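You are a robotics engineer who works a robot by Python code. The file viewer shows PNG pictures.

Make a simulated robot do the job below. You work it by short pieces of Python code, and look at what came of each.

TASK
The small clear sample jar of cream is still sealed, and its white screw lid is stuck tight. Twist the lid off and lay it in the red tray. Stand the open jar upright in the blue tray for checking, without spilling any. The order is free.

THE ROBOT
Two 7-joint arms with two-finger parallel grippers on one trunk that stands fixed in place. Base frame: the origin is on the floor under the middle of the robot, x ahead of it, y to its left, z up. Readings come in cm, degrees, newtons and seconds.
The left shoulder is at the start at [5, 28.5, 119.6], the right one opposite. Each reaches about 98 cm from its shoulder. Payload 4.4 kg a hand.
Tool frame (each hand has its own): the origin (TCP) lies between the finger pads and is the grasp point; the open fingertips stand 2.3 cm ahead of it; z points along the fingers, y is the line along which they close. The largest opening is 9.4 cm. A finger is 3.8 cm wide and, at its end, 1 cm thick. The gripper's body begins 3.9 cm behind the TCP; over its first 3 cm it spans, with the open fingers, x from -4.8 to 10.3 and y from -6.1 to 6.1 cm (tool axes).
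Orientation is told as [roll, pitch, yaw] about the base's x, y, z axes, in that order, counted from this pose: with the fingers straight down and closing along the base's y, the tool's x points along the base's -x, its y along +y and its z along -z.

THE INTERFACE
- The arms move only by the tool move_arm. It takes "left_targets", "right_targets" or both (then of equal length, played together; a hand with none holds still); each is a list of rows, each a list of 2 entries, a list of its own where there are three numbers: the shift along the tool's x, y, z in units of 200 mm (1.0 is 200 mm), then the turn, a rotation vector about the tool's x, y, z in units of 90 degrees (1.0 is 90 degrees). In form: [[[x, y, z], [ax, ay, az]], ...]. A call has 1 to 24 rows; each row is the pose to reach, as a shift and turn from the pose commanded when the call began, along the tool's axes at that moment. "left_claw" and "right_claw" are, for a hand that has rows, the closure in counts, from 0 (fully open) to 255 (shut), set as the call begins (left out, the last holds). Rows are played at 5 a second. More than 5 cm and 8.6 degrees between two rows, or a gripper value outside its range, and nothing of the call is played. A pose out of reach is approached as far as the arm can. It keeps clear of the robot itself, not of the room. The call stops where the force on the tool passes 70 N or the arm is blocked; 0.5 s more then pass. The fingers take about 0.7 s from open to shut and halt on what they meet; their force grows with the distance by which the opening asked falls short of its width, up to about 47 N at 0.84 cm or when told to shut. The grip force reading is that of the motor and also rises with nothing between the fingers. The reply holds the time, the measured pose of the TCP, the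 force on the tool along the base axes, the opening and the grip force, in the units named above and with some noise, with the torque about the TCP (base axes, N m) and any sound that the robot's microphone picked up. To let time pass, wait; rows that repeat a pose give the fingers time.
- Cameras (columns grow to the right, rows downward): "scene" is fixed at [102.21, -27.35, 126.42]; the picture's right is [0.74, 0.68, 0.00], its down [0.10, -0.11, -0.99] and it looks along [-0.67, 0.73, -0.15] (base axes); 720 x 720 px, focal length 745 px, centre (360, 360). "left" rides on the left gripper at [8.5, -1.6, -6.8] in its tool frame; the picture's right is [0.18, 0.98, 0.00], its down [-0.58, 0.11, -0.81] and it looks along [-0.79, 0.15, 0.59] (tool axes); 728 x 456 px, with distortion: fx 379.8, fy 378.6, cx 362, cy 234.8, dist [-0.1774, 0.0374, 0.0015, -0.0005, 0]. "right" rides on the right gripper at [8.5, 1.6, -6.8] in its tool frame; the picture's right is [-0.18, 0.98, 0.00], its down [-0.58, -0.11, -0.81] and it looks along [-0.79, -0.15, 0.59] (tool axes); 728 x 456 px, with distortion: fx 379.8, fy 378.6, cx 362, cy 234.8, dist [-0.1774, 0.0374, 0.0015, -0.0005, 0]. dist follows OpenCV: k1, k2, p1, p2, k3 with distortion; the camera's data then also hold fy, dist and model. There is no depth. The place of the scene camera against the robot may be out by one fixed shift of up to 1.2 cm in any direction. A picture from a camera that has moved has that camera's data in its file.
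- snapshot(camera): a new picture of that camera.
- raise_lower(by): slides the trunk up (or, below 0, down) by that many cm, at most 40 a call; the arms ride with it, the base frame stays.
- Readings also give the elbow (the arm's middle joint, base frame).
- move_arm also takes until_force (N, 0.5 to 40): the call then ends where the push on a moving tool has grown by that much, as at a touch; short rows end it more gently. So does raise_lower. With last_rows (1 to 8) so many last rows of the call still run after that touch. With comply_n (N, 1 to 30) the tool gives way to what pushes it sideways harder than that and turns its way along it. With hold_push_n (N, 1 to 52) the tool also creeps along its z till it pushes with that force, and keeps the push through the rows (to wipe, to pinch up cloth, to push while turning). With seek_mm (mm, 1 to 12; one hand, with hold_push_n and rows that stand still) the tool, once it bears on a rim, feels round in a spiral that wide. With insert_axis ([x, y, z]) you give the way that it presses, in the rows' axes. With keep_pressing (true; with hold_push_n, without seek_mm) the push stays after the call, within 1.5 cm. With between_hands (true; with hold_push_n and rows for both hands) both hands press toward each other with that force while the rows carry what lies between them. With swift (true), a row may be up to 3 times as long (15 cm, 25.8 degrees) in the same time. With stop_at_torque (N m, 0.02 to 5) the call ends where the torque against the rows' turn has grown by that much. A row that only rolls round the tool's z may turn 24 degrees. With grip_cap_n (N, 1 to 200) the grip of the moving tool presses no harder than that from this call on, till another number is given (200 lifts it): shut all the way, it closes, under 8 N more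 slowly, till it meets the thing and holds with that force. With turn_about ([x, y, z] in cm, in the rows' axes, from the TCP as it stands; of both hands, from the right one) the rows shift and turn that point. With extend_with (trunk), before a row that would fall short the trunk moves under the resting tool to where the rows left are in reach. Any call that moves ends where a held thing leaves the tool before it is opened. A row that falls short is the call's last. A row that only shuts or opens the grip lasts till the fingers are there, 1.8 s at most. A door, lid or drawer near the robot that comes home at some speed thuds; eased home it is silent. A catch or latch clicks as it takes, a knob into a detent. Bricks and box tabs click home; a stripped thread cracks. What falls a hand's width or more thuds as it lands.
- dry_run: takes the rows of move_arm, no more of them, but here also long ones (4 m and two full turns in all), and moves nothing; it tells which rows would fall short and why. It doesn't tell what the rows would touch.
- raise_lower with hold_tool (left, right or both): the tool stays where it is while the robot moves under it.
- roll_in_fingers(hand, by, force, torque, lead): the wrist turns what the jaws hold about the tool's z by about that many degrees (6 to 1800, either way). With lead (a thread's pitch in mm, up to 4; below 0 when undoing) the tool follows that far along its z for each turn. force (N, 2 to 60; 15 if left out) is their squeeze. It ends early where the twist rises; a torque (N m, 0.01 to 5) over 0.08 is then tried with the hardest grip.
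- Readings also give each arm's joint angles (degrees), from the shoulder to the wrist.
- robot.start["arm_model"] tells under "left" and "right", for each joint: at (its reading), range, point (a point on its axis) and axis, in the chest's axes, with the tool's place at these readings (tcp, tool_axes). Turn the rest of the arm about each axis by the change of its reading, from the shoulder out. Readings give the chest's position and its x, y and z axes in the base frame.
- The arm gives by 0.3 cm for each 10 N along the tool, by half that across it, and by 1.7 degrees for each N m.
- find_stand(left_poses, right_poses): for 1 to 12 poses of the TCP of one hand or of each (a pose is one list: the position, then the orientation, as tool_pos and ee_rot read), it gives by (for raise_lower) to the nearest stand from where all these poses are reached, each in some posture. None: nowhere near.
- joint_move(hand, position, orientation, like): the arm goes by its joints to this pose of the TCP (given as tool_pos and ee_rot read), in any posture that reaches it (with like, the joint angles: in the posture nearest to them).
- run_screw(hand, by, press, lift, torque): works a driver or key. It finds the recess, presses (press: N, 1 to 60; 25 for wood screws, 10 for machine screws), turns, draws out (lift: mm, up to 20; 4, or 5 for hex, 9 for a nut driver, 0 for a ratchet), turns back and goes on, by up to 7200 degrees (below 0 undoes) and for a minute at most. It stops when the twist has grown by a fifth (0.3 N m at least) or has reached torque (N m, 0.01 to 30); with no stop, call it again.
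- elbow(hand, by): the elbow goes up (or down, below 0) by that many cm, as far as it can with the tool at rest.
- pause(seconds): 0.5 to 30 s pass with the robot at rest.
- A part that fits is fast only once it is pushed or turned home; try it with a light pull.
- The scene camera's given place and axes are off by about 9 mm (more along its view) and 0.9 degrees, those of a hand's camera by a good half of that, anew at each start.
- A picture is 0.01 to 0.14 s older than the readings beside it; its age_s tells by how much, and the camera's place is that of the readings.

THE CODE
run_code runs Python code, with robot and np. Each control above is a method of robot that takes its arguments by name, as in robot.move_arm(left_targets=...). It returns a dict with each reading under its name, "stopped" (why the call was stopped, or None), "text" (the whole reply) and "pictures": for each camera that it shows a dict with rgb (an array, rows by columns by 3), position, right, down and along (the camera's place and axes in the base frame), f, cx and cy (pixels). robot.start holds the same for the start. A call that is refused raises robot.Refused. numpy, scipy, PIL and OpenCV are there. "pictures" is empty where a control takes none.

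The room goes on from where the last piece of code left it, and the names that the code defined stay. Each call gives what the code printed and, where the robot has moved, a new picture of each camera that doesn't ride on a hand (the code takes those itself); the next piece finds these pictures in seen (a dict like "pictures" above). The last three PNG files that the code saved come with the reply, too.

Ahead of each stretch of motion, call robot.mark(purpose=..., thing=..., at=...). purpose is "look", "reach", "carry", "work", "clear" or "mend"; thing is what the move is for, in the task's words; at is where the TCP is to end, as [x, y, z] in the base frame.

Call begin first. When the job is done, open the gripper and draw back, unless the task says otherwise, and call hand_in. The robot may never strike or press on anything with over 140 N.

Request:
begin()

```text
The code runs in /workdir/runs/start0.
time_s: 0.0
left_tool_pos: [37.78, 45.49, 117.42]
left_ee_rot: [0.0, 0.1, -0.1]
left_wrist_force: [0.0, 0.4, 0.7]
left_wrist_torque: [0.0, 0.02, 0.01]
left_finger_gap: 9.4
left_gripper_force: 0.0
left_joint angles: [6.2, 103.2, 10.3, 128.0, 110.6, -94.6, 39.3]
left_elbow: [5.93, 69.25, 129.66]
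right_tool_pos: [43.18, 1.18, 127.01]
right_ee_rot: [-0.1, 0.0, 0.0]
right_wrist_force: [-1.1, -0.6, 0.0]
right_wrist_torque: [-0.01, 0.01, -0.01]
right_finger_gap: 9.4
right_gripper_force: 0.0
right_joint angles: [105.8, 14.4, -72.6, 103.6, -69.3, 106.2, -85.4]
right_elbow: [44.42, -37.03, 131.23]
trunk travel left (down, up): [-27.5, 28.8]
chest position: [-0.02, 0.03, 119.56]
chest axes: [[1.0, 0.0, 0.0], [0.0, 1.0, 0.0], [0.0, 0.0, 1.0]]
at 0 s; pictures: scene
```

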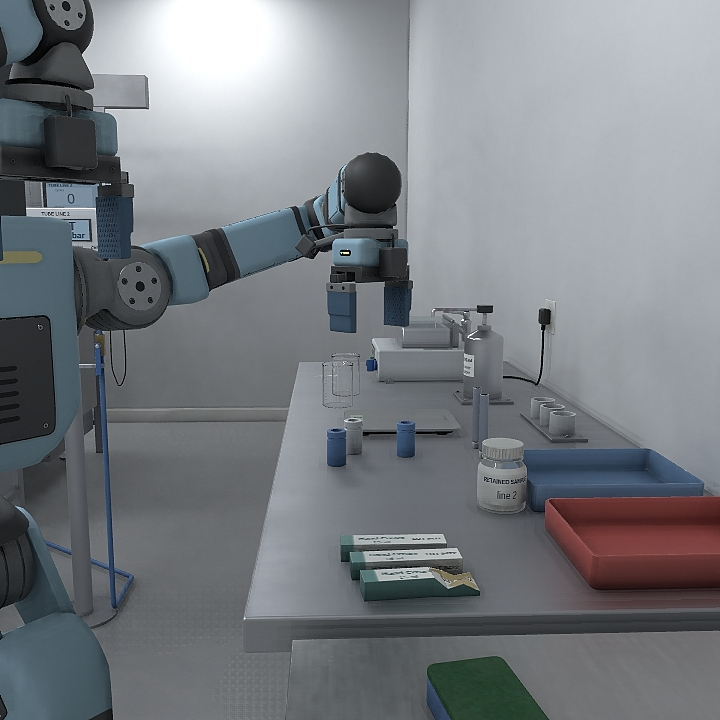

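```python
from PIL import Image
print(robot.start.keys())
print(robot.start['arm_model'])
P={}
for c in ['scene','left','right']:
    r=robot.snapshot(camera=c)
    p=r['pictures'][c]
    P[c]=p
    print(c,{k:v for k,v in p.items() if k!='rgb'})
    Image.fromarray(p['rgb']).save(f'{c}0.png')
Image.fromarray(P['scene']['rgb'][340:640,420:720]).resize((1200,1200),Image.LANCZOS).save('scene0.png')
```

```text
dict_keys(['stopped', 'text', 'time_s', 'left_tool_pos', 'left_ee_rot', 'left_wrist_force', 'left_wrist_torque', 'left_finger_gap', 'left_gripper_force', 'left_joint angles', 'left_elbow', 'right_tool_pos', 'right_ee_rot', 'right_wrist_force', 'right_wrist_torque', 'right_finger_gap', 'right_gripper_force', 'right_joint angles', 'right_elbow', 'trunk travel left (down, up)', 'chest position', 'chest axes', 'pictures', 'arm_model'])
{'left': {'at': [6.23, 103.25, 10.26, 128.03, 110.65, -94.56, 39.34], 'range': [[-66.0, 170.0], [-23.0, 147.0], [-147.0, 147.0], [2.0, 144.0], [-164.0, 164.0], [-115.0, 115.0], [-172.0, 172.0]], 'point': [[5.0, 20.94, 0.0], [5.0, 28.5, 0.0], [4.69, 40.76, 2.87], [5.87, 69.3, 10.13], [16.89, 62.7, 11.85], [37.86, 45.51, 14.01], [37.86, 45.51, 8.51]], 'axis': [[0.0, -1.0, 0.0], [0.9941, 0.0, 0.1085], [0.0249, -0.9734, -0.2278], [0.2811, 0.2255, -0.9328], [-0.771, 0.6318, -0.0796], [-0.6339, -0.7734, 0.0], [0.0, 0.0001, 1.0]], 'slides': [False, False, False, False, False, False, False], 'tcp': [37.86, 45.51, -2.19], 'tool_axes': [[-1.0, -0.0001, 0.0], [-0.0001, 1.0, -0.0001], [0.0, -0.0001, -1.0]]}, 'right': {'at': [105.81, 14.4, -72.65, 103.64, -69.3, 106.23, -85.4], 'range': [[-66.0, 170.0], [-23.0, 147.0], [-147.0, 147.0], [2.0, 144.0], [-164.0, 164.0], [-115.0, 115.0], [-172.0, 172.0]], 'point': [[5.0, -20.94, 0.0], [5.0, -28.5, 0.0], [16.74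, -31.63, 3.32], [44.44, -37.1, 11.78], [45.34, -24.89, 16.04], [43.25, 1.14, 23.64], [43.25, 1.14, 18.14]], 'axis': [[0.0, -1.0, 0.0], [0.2724, 0.0, -0.9622], [0.932, -0.2487, 0.2638], [-0.3314, -0.2888, 0.8982], [-0.0767, 0.9571, 0.2795], [-0.9968, -0.0799, 0.0], [0.0, 0.0001, -1.0]], 'slides': [False, False, False, False, False, False, False], 'tcp': [43.25, 1.14, 7.44], 'tool_axes': [[-1.0, 0.0003, 0.0], [0.0003, 1.0, 0.0001], [0.0, 0.0001, -1.0]]}}
scene {'position': array([102.21, -27.35, 126.42]), 'right': array([0.7361, 0.6769, 0.    ]), 'down': array([ 0.1023, -0.1113, -0.9885]), 'along': array([-0.6691,  0.7276, -0.1511]), 'f': 744.9, 'cx': 360.0, 'cy': 360.0, 'age_s': 0.051}
left {'position': array([ 29.34,  43.93, 124.27]), 'right': array([-1.827e-01,  9.832e-01,  8.000e-04]), 'down': array([0.5818, 0.1074, 0.8063]), 'along': array([ 0.7926,  0.1478, -0.5916]), 'f': 379.8, 'cx': 362.0, 'cy': 234.8, 'fy': 378.6, 'dist': array([-0.1774,  0.0374,  0.0015, -0.0005,  0.    ]), 'model': 'radial', 'age_s': 0.025}
right {'position': array([ 34.85,   2.79, 133.91]), 'right': array([ 1.841e-01,  9.830e-01, -1.000e-04]), 'down': array([ 0.5821, -0.109 ,  0.8058]), 'along': array([ 0.792 , -0.1484, -0.5922]), 'f': 379.8, 'cx': 362.0, 'cy': 234.8, 'fy': 378.6, 'dist': array([-0.1774,  0.0374,  0.0015, -0.0005,  0.    ]), 'model': 'radial', 'age_s': 0.029}
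at 0 s; pictures: left0.png, right0.png, scene0.png
```

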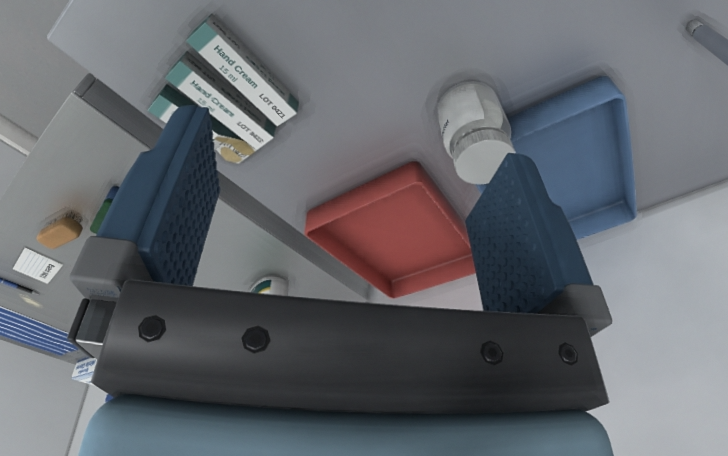

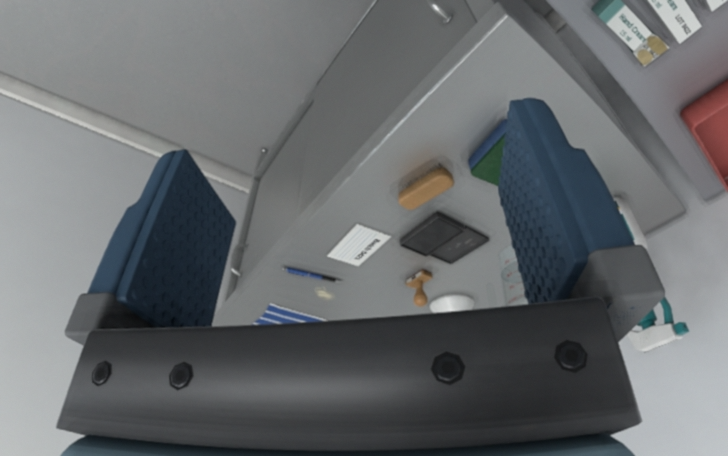

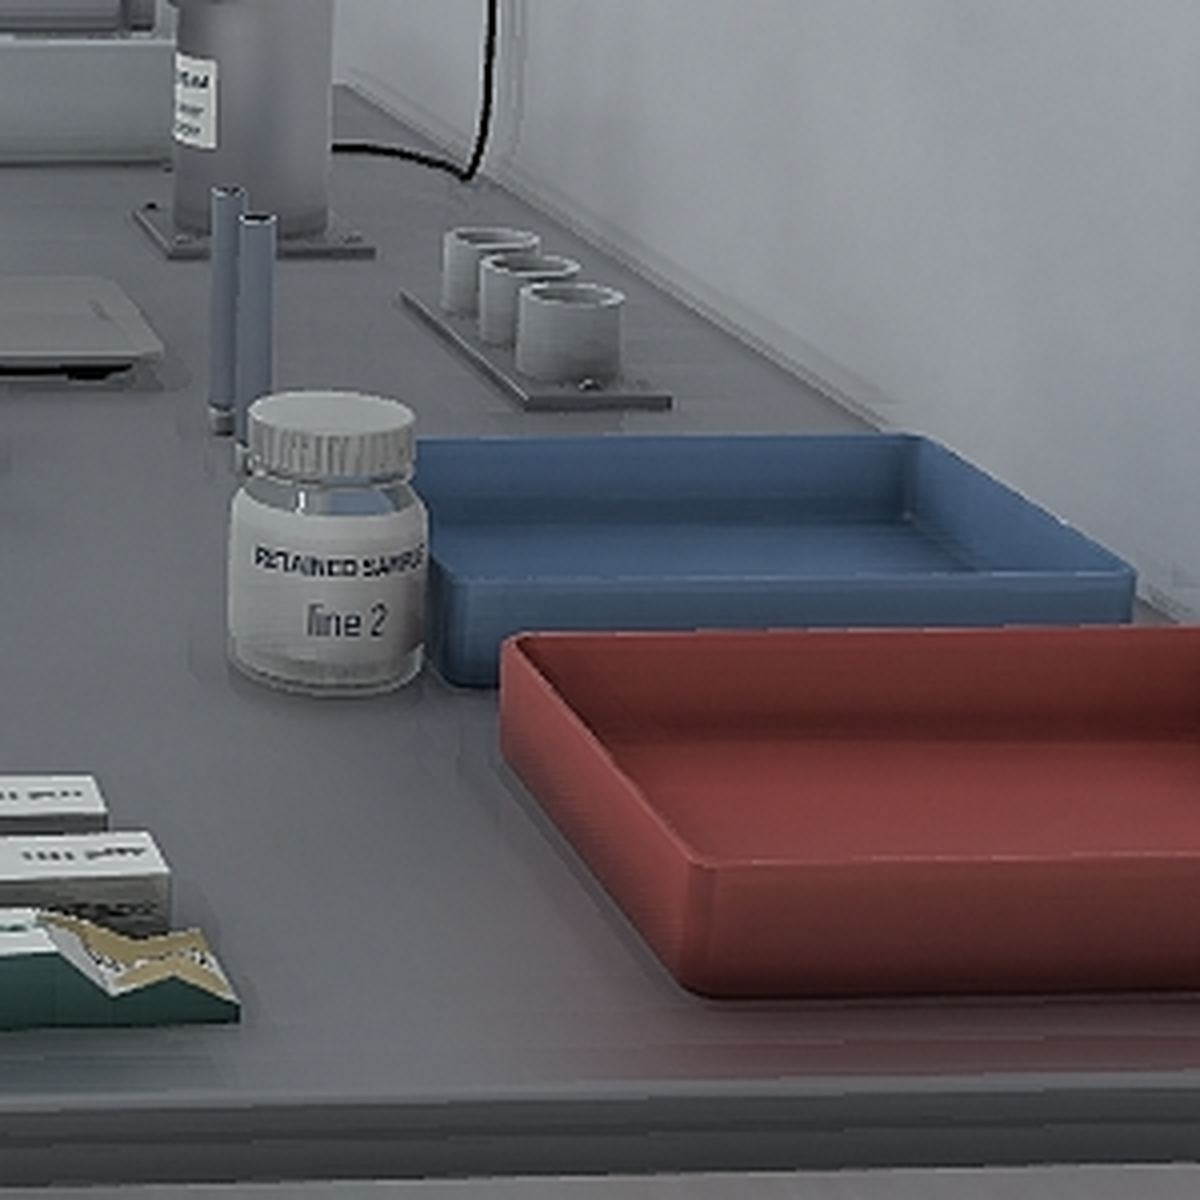

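```python
import cv2
from scipy.spatial.transform import Rotation as Rot
def ray(p,u,v):
    if 'dist' in p:
        K=np.array([[p['f'],0,p['cx']],[0,p['fy'],p['cy']],[0,0,1]])
        x,y=cv2.undistortPointsIter(np.array([[[u,v]]],float),K,np.array(p['dist']),None,None,(3,100,1e-9))[0,0]
    else:
        x,y=(u-p['cx'])/p['f'],(v-p['cy'])/p['f']
    d=x*np.array(p['right'])+y*np.array(p['down'])+np.array(p['along'])
    return np.array(p['position'],float),d/np.linalg.norm(d)
def proj(p,X):
    X=np.atleast_2d(X)-p['position']
    c=np.stack([X@p['right'],X@p['down'],X@p['along']],1)
    x,y=c[:,0]/c[:,2],c[:,1]/c[:,2]
    if 'dist' in p:
        k1,k2,p1,p2,k3=p['dist'];r2=x*x+y*y
        g=1+k1*r2+k2*r2**2+k3*r2**3
        x,y=x*g+2*p1*x*y+p2*(r2+2*x*x),y*g+p1*(r2+2*y*y)+2*p2*x*y
    return np.stack([p['cx']+p['f']*x,p['cy']+p.get('fy',p['f'])*y],1)
def tri(*rays):
    A=np.zeros((3,3));b=np.zeros(3)
    for o,d in rays:
        M=np.eye(3)-np.outer(d,d);A+=M;b+=M@o
    X=np.linalg.solve(A,b)
    return X.round(2),[round(float(np.linalg.norm(np.cross(X-o,d))),2) for o,d in rays]
def onz(p,u,v,z):
    o,d=ray(p,u,v);return (o+d*(z-o[2])/d[2]).round(2)
def crop(p,x0,y0,x1,y1,s,name,pts=None):
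    im=cv2.resize(p['rgb'][y0:y1,x0:x1],None,fx=s,fy=s,interpolation=cv2.INTER_CUBIC)
    im=np.ascontiguousarray(im)
    step=20 if s>=4 else 50
    for x in range((x0//step+1)*step,x1,step):
        X=int((x-x0+.5)*s);cv2.line(im,(X,0),(X,8),(255,255,0),1);cv2.putText(im,str(x),(X-12,20),0,.4,(255,255,0),1)
    for y in range((y0//step+1)*step,y1,step):
        Y=int((y-y0+.5)*s);cv2.line(im,(0,Y),(8,Y),(255,255,0),1);cv2.putText(im,str(y),(10,Y+4),0,.4,(255,255,0),1)
    if pts is not None:
        for u,v in pts:
            cv2.circle(im,(int((u-x0+.5)*s),int((v-y0+.5)*s)),1,(0,255,0),-1)
    Image.fromarray(im).save(name)
crop(P['left'],400,50,660,260,5,'a.png')
crop(P['left'],130,0,490,310,4,'b.png')
crop(P['scene'],300,400,560,620,5,'c.png')
```

```text
at 0 s; pictures: a.png, b.png, c.png
```

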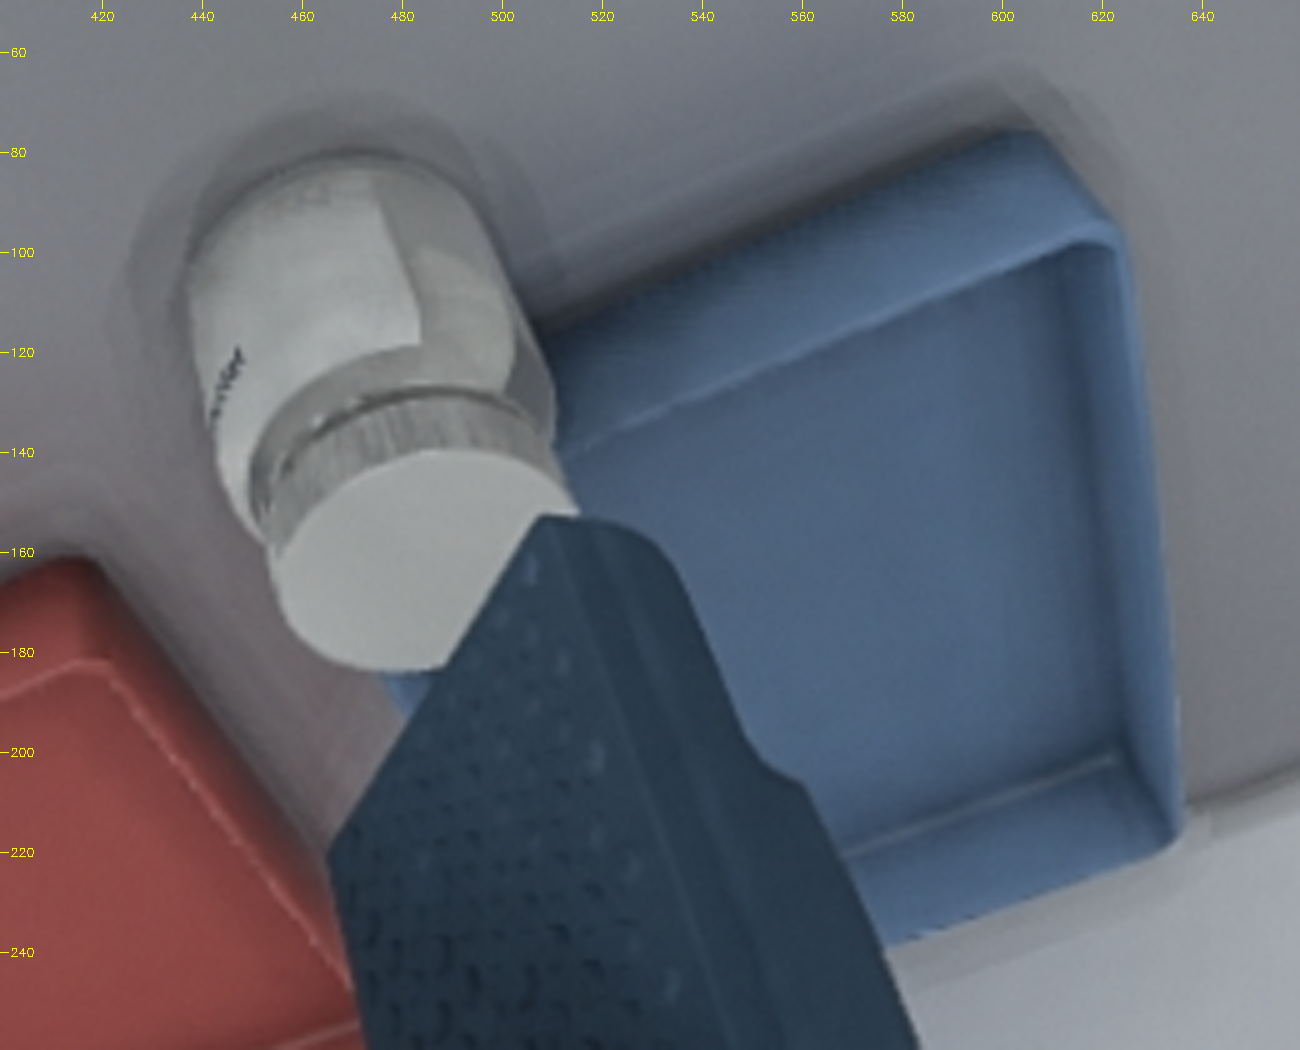

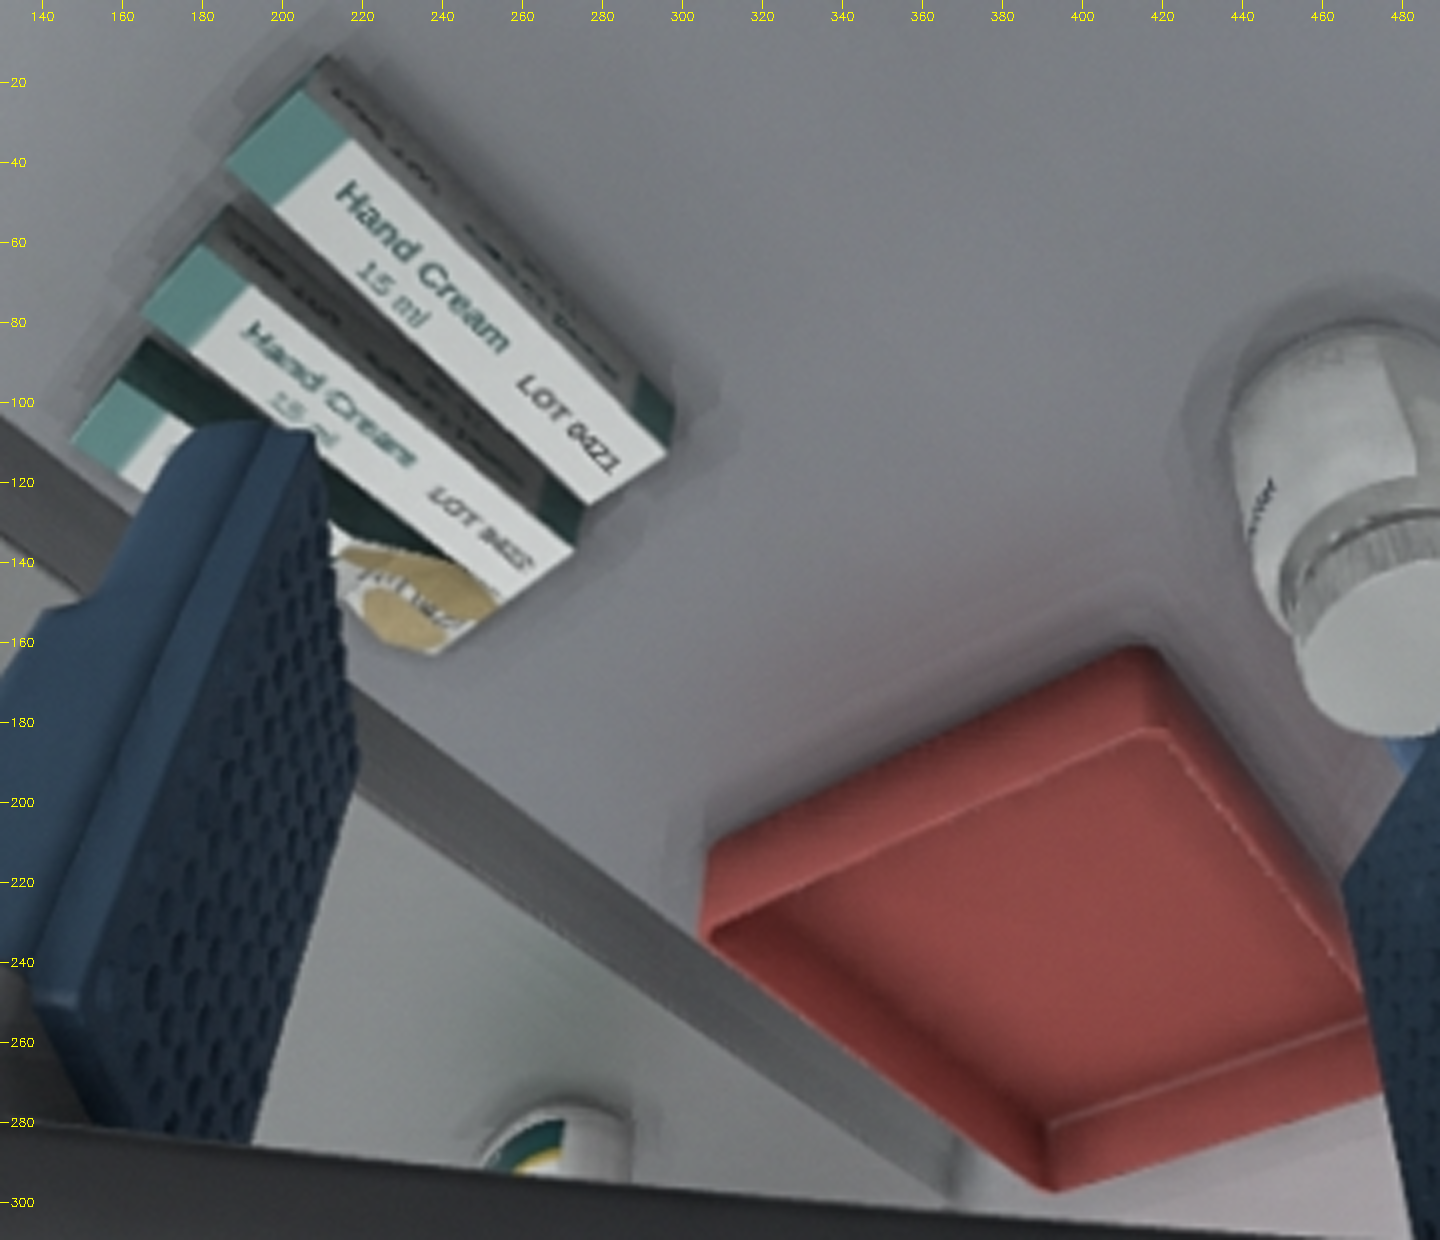

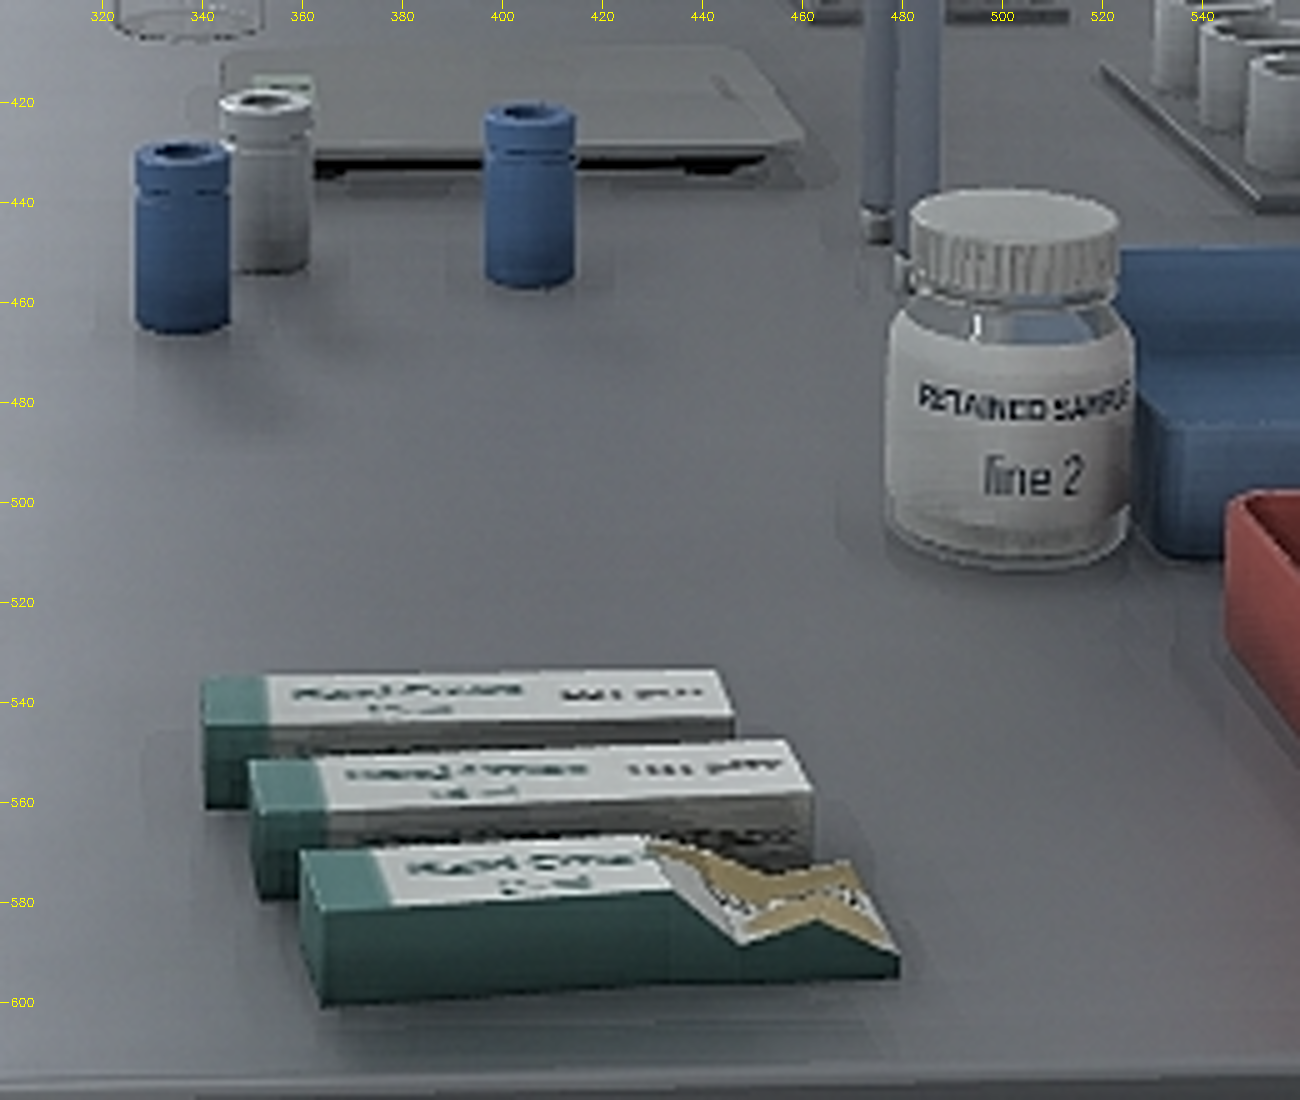

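```python
S,L,R=P['scene'],P['left'],P['right']
def T(s,l): return tri(ray(S,*s),ray(L,*l))
print('lid top',T((502,442.5),(484.5,161.5)))
print('box1 far-left top',T((339.5,534.5),(204.5,22)))
print('box1 near-left top',T((340,544),(186,40)))
print('box1 far-right top',T((442.5,533.3),(296.5,113)))
print('box1 near-right top',T((446.3,542.5),(277,125.5)))
print('box2 far-left top',T((349,551.5),(180,60)))
print('box2 far-right top',T((456,547.5),(273,137)))
print('red far-left top',T((547,498.5),(419,182)))
print('red near-left top',T((593,556),(305.5,234)))
print('blue far-right top',T((649,448.5),(635,217)))
for z in [92,93,94,95,96,97,98]:
    print(z,onz(S,502,507,z),onz(L,467,105,z))
```

```text
lid top (array([49.44, 58.69, 99.82]), [0.05, 0.05])
box1 far-left top (array([43.9 , 33.04, 92.77]), [0.38, 0.38])
box1 near-left top (array([45.78, 31.19, 92.68]), [0.39, 0.39])
box1 far-right top (array([52.41, 41.55, 92.75]), [0.19, 0.19])
box1 near-right top (array([54.33, 39.66, 92.71]), [0.18, 0.18])
box2 far-left top (array([47.9 , 30.39, 92.64]), [0.34, 0.34])
box2 far-right top (array([55.95, 39.27, 92.69]), [0.17, 0.17])
red far-left top (array([58.08, 55.78, 94.65]), [0.03, 0.03])
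red near-left top (array([70.15, 43.85, 94.46]), [0.22, 0.22])
blue far-right top (array([58.4 , 87.65, 94.61]), [0.21, 0.21])
92 [51.64 55.64 92.  ] [48.91 58.32 92.  ]
93 [53.11 53.23 93.  ] [48.3  57.88 93.  ]
94 [54.58 50.82 94.  ] [47.7  57.43 94.  ]
95 [56.05 48.41 95.  ] [47.09 56.98 95.  ]
96 [57.52 46.   96.  ] [46.48 56.54 96.  ]
97 [58.99 43.59 97.  ] [45.88 56.09 97.  ]
98 [60.46 41.17 98.  ] [45.27 55.65 98.  ]
at 0 s; pictures: none, as the robot has not moved
```

```python
zt=90.6
print('box bottom',T((340.5,561.3),(211,13.5)))
print('edge',onz(S,245,617,zt),onz(S,299,362,zt),onz(S,720,607,zt))
for n,uv in dict(b1=(336,464),w=(353,452),b2=(406,455),tube1=(475,448),tube2=(483,457),scale=(460,436),beaker=(337,405)).items(): print(n,onz(S,*uv,zt))
print('red rim',[onz(L,*uv,94.55) for uv in [(419,181),(304,234),(392,298)]])
print('blue rim',[onz(L,*uv,94.55) for uv in [(623,92),(636,217)]],[onz(S,*uv,94.55) for uv in [(532,484),(704,482),(649,448.5)]])
R0=np.diag([-1.,1,-1])
def Rm(rpy): return Rot.from_euler('xyz',rpy,degrees=True).as_matrix()@R0
def rpy(M): return Rot.from_matrix(M@R0).as_euler('xyz',degrees=True)
for nm,kw in dict(
  r_inplace=dict(right_poses=[[49.4,58.7,95,0,-90,63]]),
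  r_red=dict(right_poses=[[70,52,94,0,-30,50]]),
  l_all=dict(left_poses=[[49.4,58.7,100.6,0,0,0],[70,56,93.5,0,0,0],[57,74,100,0,0,0]]),
  both=dict(left_poses=[[38,40,111,0,0,0]],right_poses=[[38,40,105,0,-90,65]])).items():
    try: print(nm,robot.find_stand(**kw)['text'])
    except Exception as e: print(nm,e)
crop(S,290,140,440,350,6,'a.png')
crop(S,0,60,160,280,5,'b.png')
Rl=Rm(robot.start['left_ee_rot']);pl=np.array(robot.start['left_tool_pos'])
pts=np.array([[sx*1.9,sy*4.7,z] for sx in(-1,1) for sy in (-1,1) for z in (2.3,0,-2.3)])
crop(L,50,60,650,420,2,'c.png',proj(L,pl+pts@Rl.T))
```

```text
box bottom (array([44.44, 32.67, 89.7 ]), [0.4, 0.4])
edge [47.81 15.21 90.6 ] [-67.65 129.18  90.6 ] [81.31 48.78 90.6 ]
b1 [18.14 58.17 90.6 ]
w [15.23 65.42 90.6 ]
b2 [23.3  70.25 90.6 ]
tube1 [29.55 82.16 90.6 ]
tube2 [33.82 78.24 90.6 ]
scale [22.62 87.4  90.6 ]
beaker [-14.29  91.58  90.6 ]
red rim [array([57.99, 55.75, 94.55]), array([70.37, 43.77, 94.55]), array([86.39, 59.82, 94.55])]
blue rim [array([42.02, 71.49, 94.55]), array([58.18, 87.55, 94.55])] [array([53.53, 60.02, 94.55]), array([70.4 , 76.71, 94.55]), array([58.14, 88.6 , 94.55])]
r_inplace by: None
r_red by: None
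l_all by: 0.0
both by: 0.0
at 0 s; pictures: scene, a.png, b.png, c.png
```

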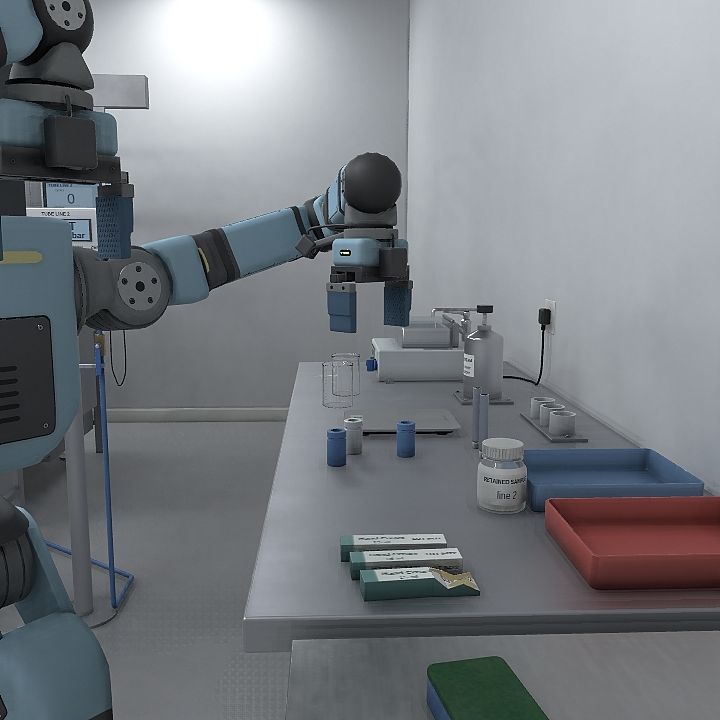

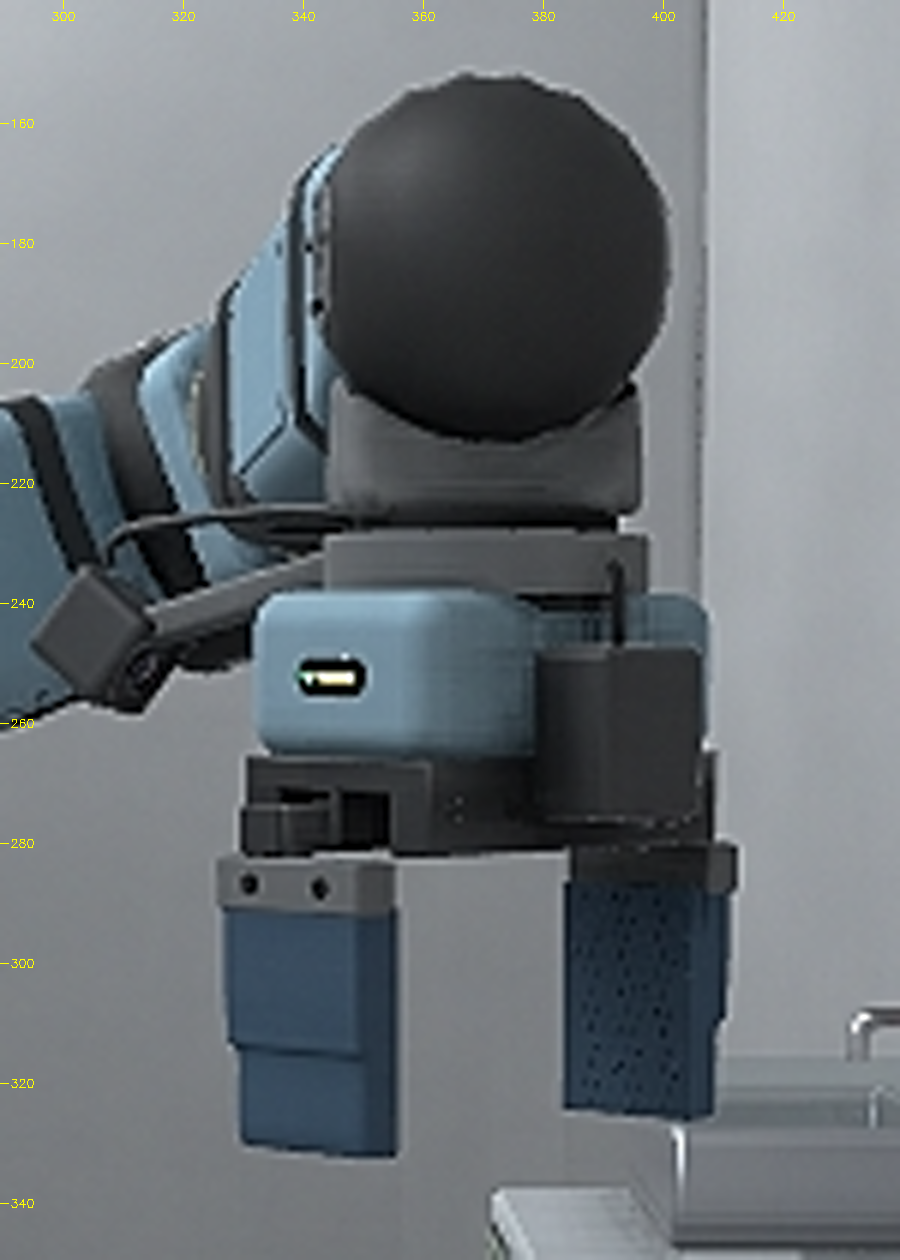

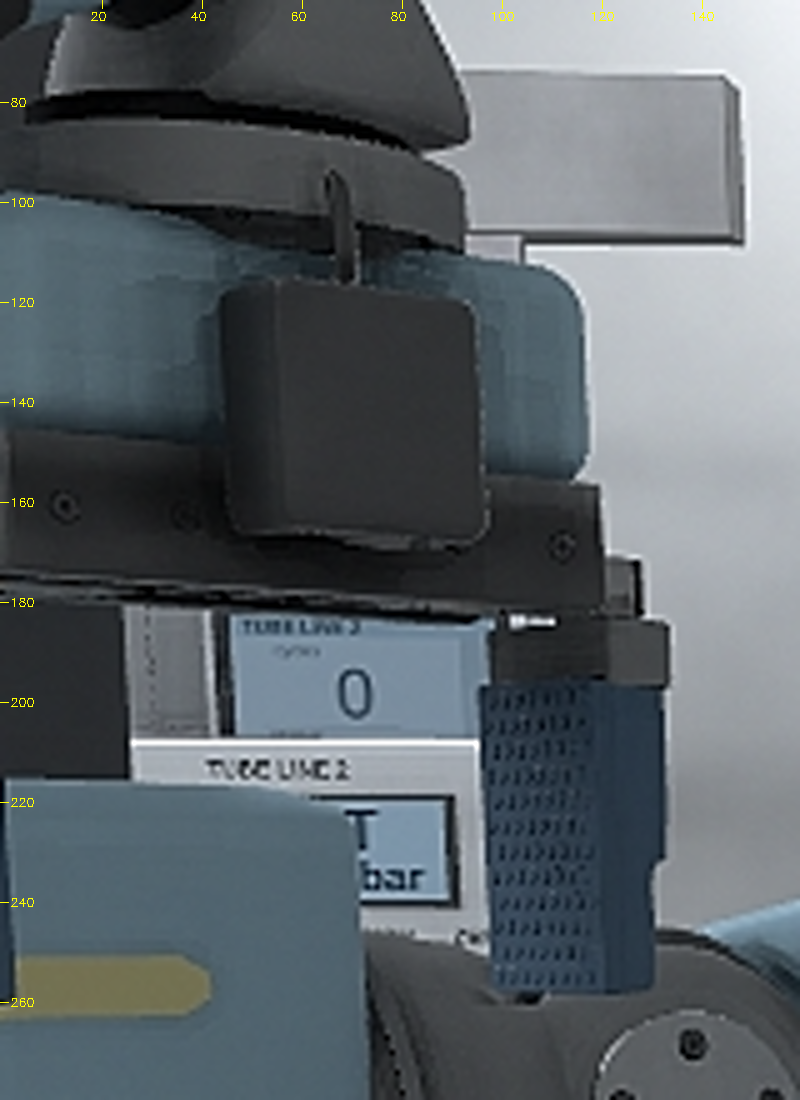

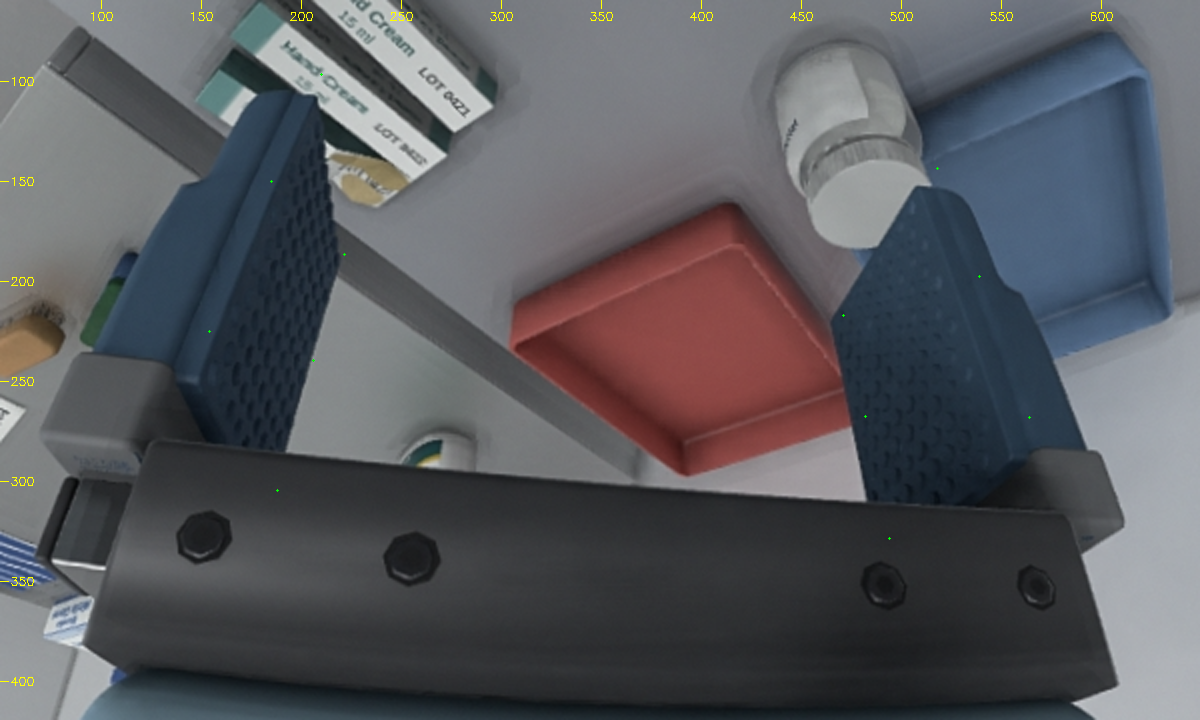

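```python
from scipy.spatial.transform import Slerp
from scipy.interpolate import CubicSpline, PchipInterpolator
cmd={h:(np.array(robot.start[h+'_tool_pos'],float),Rm([0,0,0])) for h in('left','right')}
cmd['left']=(np.array([37.82,45.51,117.4]),Rm([0,0,0]))
cmd['right']=(np.array([43.22,1.17,127.0]),Rm([0,0,0]))
def rows_from(h,poses):
    p0,M0=cmd[h];out=[];prev=np.zeros(3)
    for p,M in poses:
        sh=M0.T@(np.array(p)-p0)/20
        rv=Rot.from_matrix(M0.T@M).as_rotvec()
        a=np.linalg.norm(rv)
        if a>1e-6:
            alt=rv/a*(a-2*np.pi)
            if np.linalg.norm(alt-prev)<np.linalg.norm(rv-prev): rv=alt
        prev=rv
        out.append([sh.tolist(),(rv/(np.pi/2)).tolist()])
    return out
def ease(n,a=0.22):
    t=(np.arange(n)+.5)/n
    v=np.minimum(1,np.minimum(t,1-t)/a)*0.8+0.2
    s=np.cumsum(v);return s/s[-1]
def path(h,pts,e0,e1,n,rs=(0,1)):
    """smooth path through pts from the commanded pose; euler angles blend e0->e1"""
    Q=np.vstack([cmd[h][0]]+[np.array(p,float) for p in pts])
    d=np.r_[0,np.cumsum(np.linalg.norm(np.diff(Q,axis=0),axis=1)+1e-6)];d/=d[-1]
    f=PchipInterpolator(d,Q)
    out=[]
    for s in ease(n):
        w=np.clip((s-rs[0])/(rs[1]-rs[0]),0,1)
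        out.append((f(s),Rm(np.array(e0,float)*(1-w)+np.array(e1,float)*w)))
    return out
def steps(h,poses):
    ps=[cmd[h]]+list(poses)
    return round(max(np.linalg.norm(a[0]-b[0]) for a,b in zip(ps,ps[1:])),2),round(max(np.degrees(Rot.from_matrix(a[1].T@b[1]).magnitude()) for a,b in zip(ps,ps[1:])),2)
last={}
def show(r,hands=('left','right')):
    print('t',r['time_s'],'stopped',r['stopped'])
    for h in hands:
        print(' ',h,*[f"{k}={r.get(h+'_'+k)}" for k in('tool_pos','ee_rot','wrist_force','wrist_torque','finger_gap','gripper_force','joint angles','elbow')])
    ex={k:v for k,v in r.items() if not k.startswith(('left_','right_')) and k not in('text','pictures','time_s','stopped','chest axes')}
    print(' ',ex)
def go(left=None,right=None,quiet=False,**kw):
    global last
    a={}
    if left is not None:a['left_targets']=rows_from('left',left)
    if right is not None:a['right_targets']=rows_from('right',right)
    r=robot.move_arm(**a,**kw)
    for h,ps in(('left',left),('right',right)):
        if ps is not None:
            cmd[h]=(np.array(ps[-1][0],float),ps[-1][1]) if not r['stopped'] else (np.array(r[h+'_tool_pos'],float),Rm(r[h+'_ee_rot']))
    last=r
    if not quiet: show(r)
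    return r
shots=[]
def snap(c,name=None):
    r=robot.snapshot(camera=c);p=r['pictures'][c]
    p['cam']=c
    for h in('left','right'):
        if h+'_tool_pos' in r: p[h]=p.get(h) if False else p.get(h)
    p=dict(r['pictures'][c])
    p['pose']={h:(np.array(r[h+'_tool_pos']),Rm(r[h+'_ee_rot'])) for h in('left','right') if h+'_tool_pos' in r}
    shots.append(p)
    if name: Image.fromarray(p['rgb']).save(name)
    return p
def snap(c,name=None):
    r=robot.snapshot(camera=c);p=dict(r['pictures'][c]);p['cam']=c
    p['pose']={h:(np.array(r[h+'_tool_pos']),Rm(r[h+'_ee_rot'])) for h in('left','right') if h+'_tool_pos' in r}
    shots.append(p)
    if name: Image.fromarray(p['rgb']).save(name)
    return p
pL=path('left',[[46.5,55.4,113],[49.4,58.7,106.5]],[0,0,0],[0,0,-80],13)
print(steps('left',pL));print(robot.dry_run(left_targets=rows_from('left',pL))['text'])
H=np.array([38,42,105.5]);hd=65
def zdir(e): return Rm(e)[:,2]
eR=[0,-100,hd]
print(Rm(eR).round(2))
pR=path('right',[H-zdir(eR)*10],[0,0,0],eR,20)
print(steps('right',pR));print(robot.dry_run(right_targets=rows_from('right',pR+[(H-zdir(eR)*5,Rm(eR)),(H,Rm(eR))]))['text'])
```

```text
(np.float64(2.16), np.float64(7.46))
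every row is in reach
[[ 0.07 -0.91  0.42]
 [ 0.16  0.42  0.89]
 [-0.98  0.    0.17]]
(np.float64(2.46), np.float64(7.22))
right hand would fall short: row 15, 16, 17, 18, 19, 20, 21, 22 (row 15: joint 5 at its end (1 is at the shoulder); short by 1.9 cm and 5.0 degrees; the last pose is in reach with the trunk moved by -15.0 cm; with extend_with the robot looks for a place from which the rows are in reach)
at 0 s; pictures: scene
```

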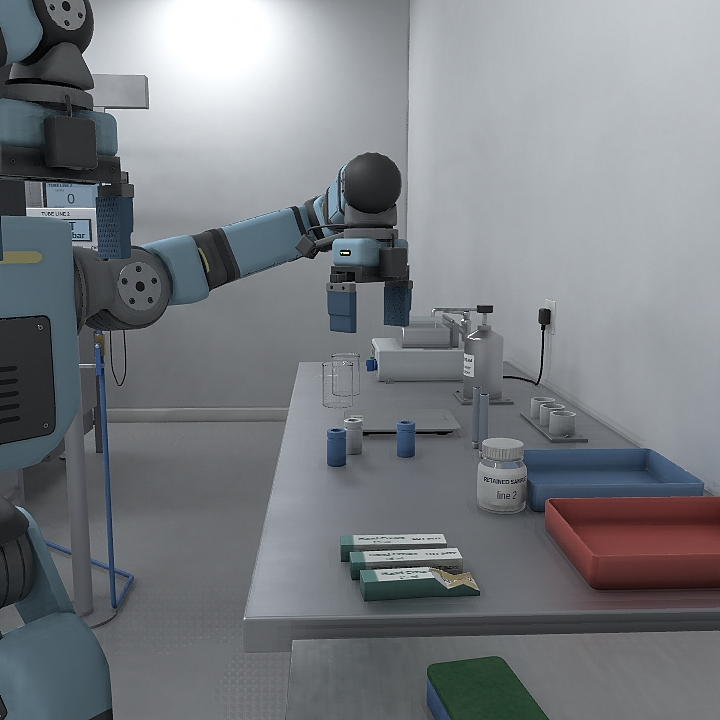

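```python
AM=robot.start['arm_model'];CH=np.array([0,0,119.6])
def fk(h,q,ch=CH):
    m=AM[h];Rr=np.eye(3);t=np.zeros(3);pts=[]
    for i in range(7):
        a=np.array(m['axis'][i]);a/=np.linalg.norm(a);p=np.array(m['point'][i])
        pts.append(Rr@p+t+ch)
        Ri=Rot.from_rotvec(a*np.radians(q[i]-m['at'][i])).as_matrix()
        t=t+Rr@(p-Ri@p);Rr=Rr@Ri
    return Rr@np.array(m['tcp'])+t+ch,Rr@np.array(m['tool_axes']).T,pts
from scipy.optimize import least_squares
def ik(h,p,M,q0,w=0.01,ch=CH):
    lo,hi=np.array(AM[h]['range']).T
    def f(q):
        a,B,_=fk(h,q,ch)
        return np.r_[a-p,Rot.from_matrix(M.T@B).as_rotvec()*30,w*(q-q0)]
    s=least_squares(f,np.clip(q0,lo+.1,hi-.1),bounds=(lo,hi))
    return s.x,np.abs(s.fun[:6]).max()
np.set_printoptions(suppress=True,precision=2,linewidth=170)
for hd in (35,45,55,65,80,95):
  for pit in(-90,-100):
    eR=[0,pit,hd]
    pR=path('right',[H-zdir(eR)*10],[0,0,0],eR,20)+[(H-zdir(eR)*5,Rm(eR)),(H,Rm(eR))]
    q=np.array(AM['right']['at'])
    for p,M in pR: q,e=ik('right',p,M,q)
    print(hd,pit,q.round(),round(e,2),fk('right',q)[2][3],robot.dry_run(right_targets=rows_from('right',pR))['text'][:150])
```

```text
35 -90 [ 100.  -23. -104.   94. -164.   72.  -74.] 6.8 [ 42.46 -10.31 125.45] right hand would fall short: row 16, 17, 18, 19, 20, 21, 22 (row 16: joint 2, 5 at its end (1 is at the shoulder); short by 2.6 cm and 6.0 degrees; no
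35 -100 [ 106.  -23. -107.   96. -164.   74.  -68.] 9.79 [ 41.59 -10.33 129.56] right hand would fall short: row 15, 16, 17, 18, 19, 20, 21, 22 (row 15: joint 2, 5 at its end (1 is at the shoulder); short by 1.5 cm and 3.0 degrees
45 -90 [ 100.  -23. -104.   93. -164.   63.  -76.] 7.48 [ 42.39 -10.31 125.89] right hand would fall short: row 17, 18, 19, 20, 21, 22 (row 17: joint 2, 5 at its end (1 is at the shoulder); short by 2.3 cm and 5.0 degrees; no cle
45 -100 [ 107.  -23. -106.   95. -164.   65.  -69.] 10.86 [ 41.45 -10.32 130.05] right hand would fall short: row 16, 17, 18, 19, 20, 21, 22 (row 16: joint 2, 5 at its end (1 is at the shoulder); short by 2.5 cm and 6.0 degrees; no
55 -90 [  98.  -23. -103.   90. -164.   53.  -82.] 8.38 [ 42.59 -10.3  124.49] right hand would fall short: row 17, 18, 19, 20, 21, 22 (row 17: joint 2, 5 at its end (1 is at the shoulder); short by 2.0 cm and 5.0 degrees; no cle
55 -100 [ 105.  -23. -105.   92. -164.   55.  -74.] 12.26 [ 41.82 -10.31 128.64] right hand would fall short: row 16, 17, 18, 19, 20, 21, 22 (row 16: joint 2, 5 at its end (1 is at the shoulder); short by 2.6 cm and 7.0 degrees; no
65 -90 [  33.  -23.  -65.   86. -164.   29. -172.] 4.55 [ 26.55 -10.42  88.35] right hand would fall short: row 16, 17, 18, 19, 20, 21, 22 (row 16: joint 5 at its end (1 is at the shoulder); short by 1.8 cm and 5.0 degrees; anoth
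65 -100 [  33.  -23.  -66.   82. -164.   16. -172.] 4.89 [ 26.13 -10.41  88.06] right hand would fall short: row 15, 16, 17, 18, 19, 20, 21, 22 (row 15: joint 5 at its end (1 is at the shoulder); short by 1.9 cm and 5.0 degrees; t
80 -90 [  43.  -21.  -73.   83. -159.   23. -164.] 0.0 [ 31.65 -11.46  91.89] right hand would fall short: row 16, 17, 18, 19, 20, 21, 22 (row 16: joint 5 at its end (1 is at the shoulder); short by 2.2 cm and 7.0 degrees; anoth
80 -100 [  37.  -22.  -71.   81. -158.   12. -172.] 0.0 [ 28.77 -11.03  89.63] right hand would fall short: row 14, 15, 16, 17, 18, 19, 20, 21, 22 (row 14: joint 5 at its end (1 is at the shoulder); short by 1.2 cm and 4.0 degree
95 -90 [  69.  -17.  -91.   79. -164.    2. -127.] 0.0 [ 41.93 -14.12 105.53] every row is in reach
95 -100 [  59.  -18.  -85.   77. -164.   -5. -138.] 0.0 [ 38.82 -13.81  99.39] every row is in reach
at 0 s; pictures: scene
```

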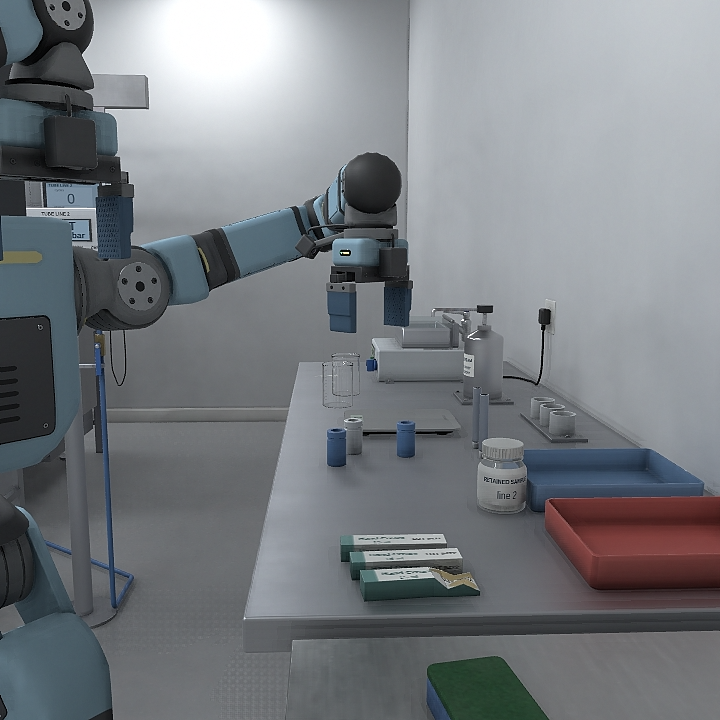

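```python
for Hh in ([39,38,108],[41,36,109]):
 for hd in (92,100,108,116):
  for pit in(-100,):
    Hh=np.array(Hh,float)
    eR=[0,pit,hd]
    pR=path('right',[Hh-zdir(eR)*9],[0,0,0],eR,21)+[(Hh-zdir(eR)*4.5,Rm(eR)),(Hh,Rm(eR))]
    q=np.array(AM['right']['at']);mx=0
    for p,M in pR:
        q1,e=ik('right',p,M,q);mx=max(mx,np.abs(q1-q).max());q=q1
    print(Hh,hd,pit,steps('right',pR),q.round(),round(e,2),round(mx),fk('right',q)[2][3],robot.dry_run(right_targets=rows_from('right',pR))['text'][:150])
```

```text
[ 39.  38. 108.] 92 -100 (np.float64(4.5), np.float64(7.84)) [  59.  -13.  -82.   86. -164.    1. -138.] 0.0 16 [ 39.78 -17.47  98.7 ] every row is in reach
[ 39.  38. 108.] 100 -100 (np.float64(4.5), np.float64(8.16)) [  66.  -12.  -87.   82. -164.   -9. -130.] 0.0 10 [ 42.13 -17.71 103.06] every row is in reach
[ 39.  38. 108.] 108 -100 (np.float64(4.5), np.float64(8.49)) [  75.  -13.  -95.   79. -149.  -21. -134.] 0.0 12 [ 44.05 -17.05 109.  ] every row is in reach
[ 39.  38. 108.] 116 -100 (np.float64(4.5), np.float64(8.84)) [  85.  -16. -106.   74. -137.  -35. -135.] 0.0 16 [ 44.62 -14.96 115.73] every row is in reach
[ 41.  36. 109.] 92 -100 (np.float64(4.5), np.float64(7.84)) [  61.  -10.  -82.   87. -164.    0. -135.] 0.0 9 [ 41.21 -19.55 100.19] every row is in reach
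[ 41.  36. 109.] 100 -100 (np.float64(4.5), np.float64(8.16)) [  69.   -9.  -88.   84. -160.  -10. -130.] 0.0 11 [ 43.34 -19.74 104.72] every row is in reach
[ 41.  36. 109.] 108 -100 (np.float64(4.5), np.float64(8.49)) [  79.  -11.  -97.   80. -144.  -24. -136.] 0.0 13 [ 45.12 -18.87 111.47] every row is in reach
[ 41.  36. 109.] 116 -100 (np.float64(4.5), np.float64(8.84)) [  89.  -14. -108.   75. -132.  -38. -136.] 0.0 18 [ 45.26 -16.45 118.2 ] every row is in reach
at 0 s; pictures: scene
```

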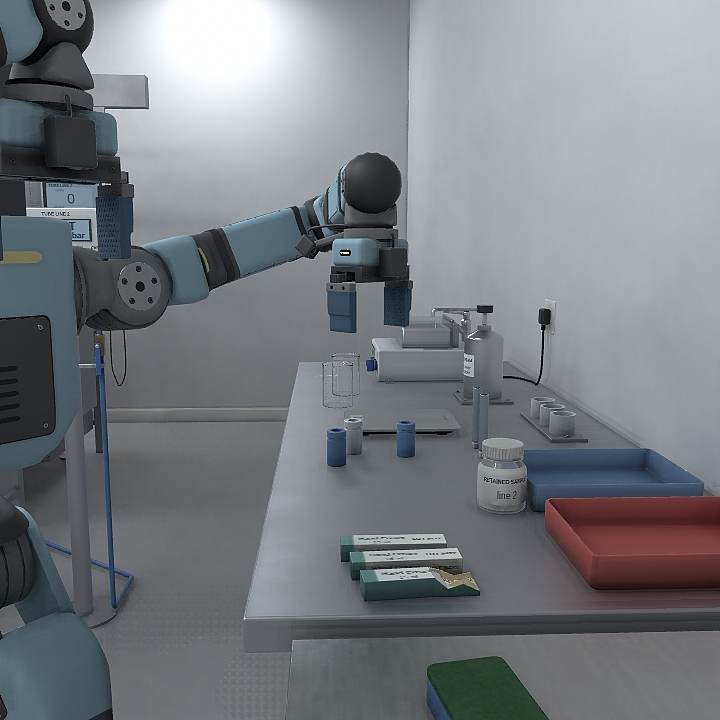

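```python
S0=dict(S);L0=dict(L);Rt0=dict(R)
shots.clear()
S0=snap('scene');L0=snap('left');Rt0=snap('right')
robot.mark(purpose='reach',thing='white screw lid of the sample jar',at=[49.4,58.7,100.7])
pL=path('left',[[46.8,55.8,112.5],[49.4,58.7,105.5]],[0,0,0],[0,0,-80],13)
print(steps('left',pL))
r=go(left=pL,left_claw=0)
L1=snap('left','l1.png');S1=snap('scene')
crop(S1,400,280,620,530,5,'a.png')
print(L1['pose'])
```

```text
(np.float64(2.27), np.float64(7.46))
t 3.0 stopped None
  left tool_pos=[49.47, 58.86, 105.52] ee_rot=[0.1, 0.0, -80.0] wrist_force=[-0.4, 0.6, -0.2] wrist_torque=[0.01, -0.04, -0.01] finger_gap=9.4 gripper_force=0.0 joint angles=[-24.0, 105.1, 16.0, 103.8, 101.4, -78.3, -62.1] elbow=[11.39, 68.82, 129.33]
  right tool_pos=[43.17, 1.19, 127.01] ee_rot=[-0.1, 0.0, 0.0] wrist_force=[-1.0, -0.5, 0.3] wrist_torque=[0.05, 0.0, -0.01] finger_gap=9.4 gripper_force=0.0 joint angles=[105.8, 14.4, -72.6, 103.6, -69.3, 106.2, -85.4] elbow=[44.42, -37.03, 131.23]
  {"left joints allow a turn about the tool's z of": [110.0, -260.0], 'trunk travel left (down, up)': [-27.5, 28.8], 'chest position': [-0.03, 0.04, 119.56]}
{}
at 3 s; pictures: scene, l1.png, a.png
```

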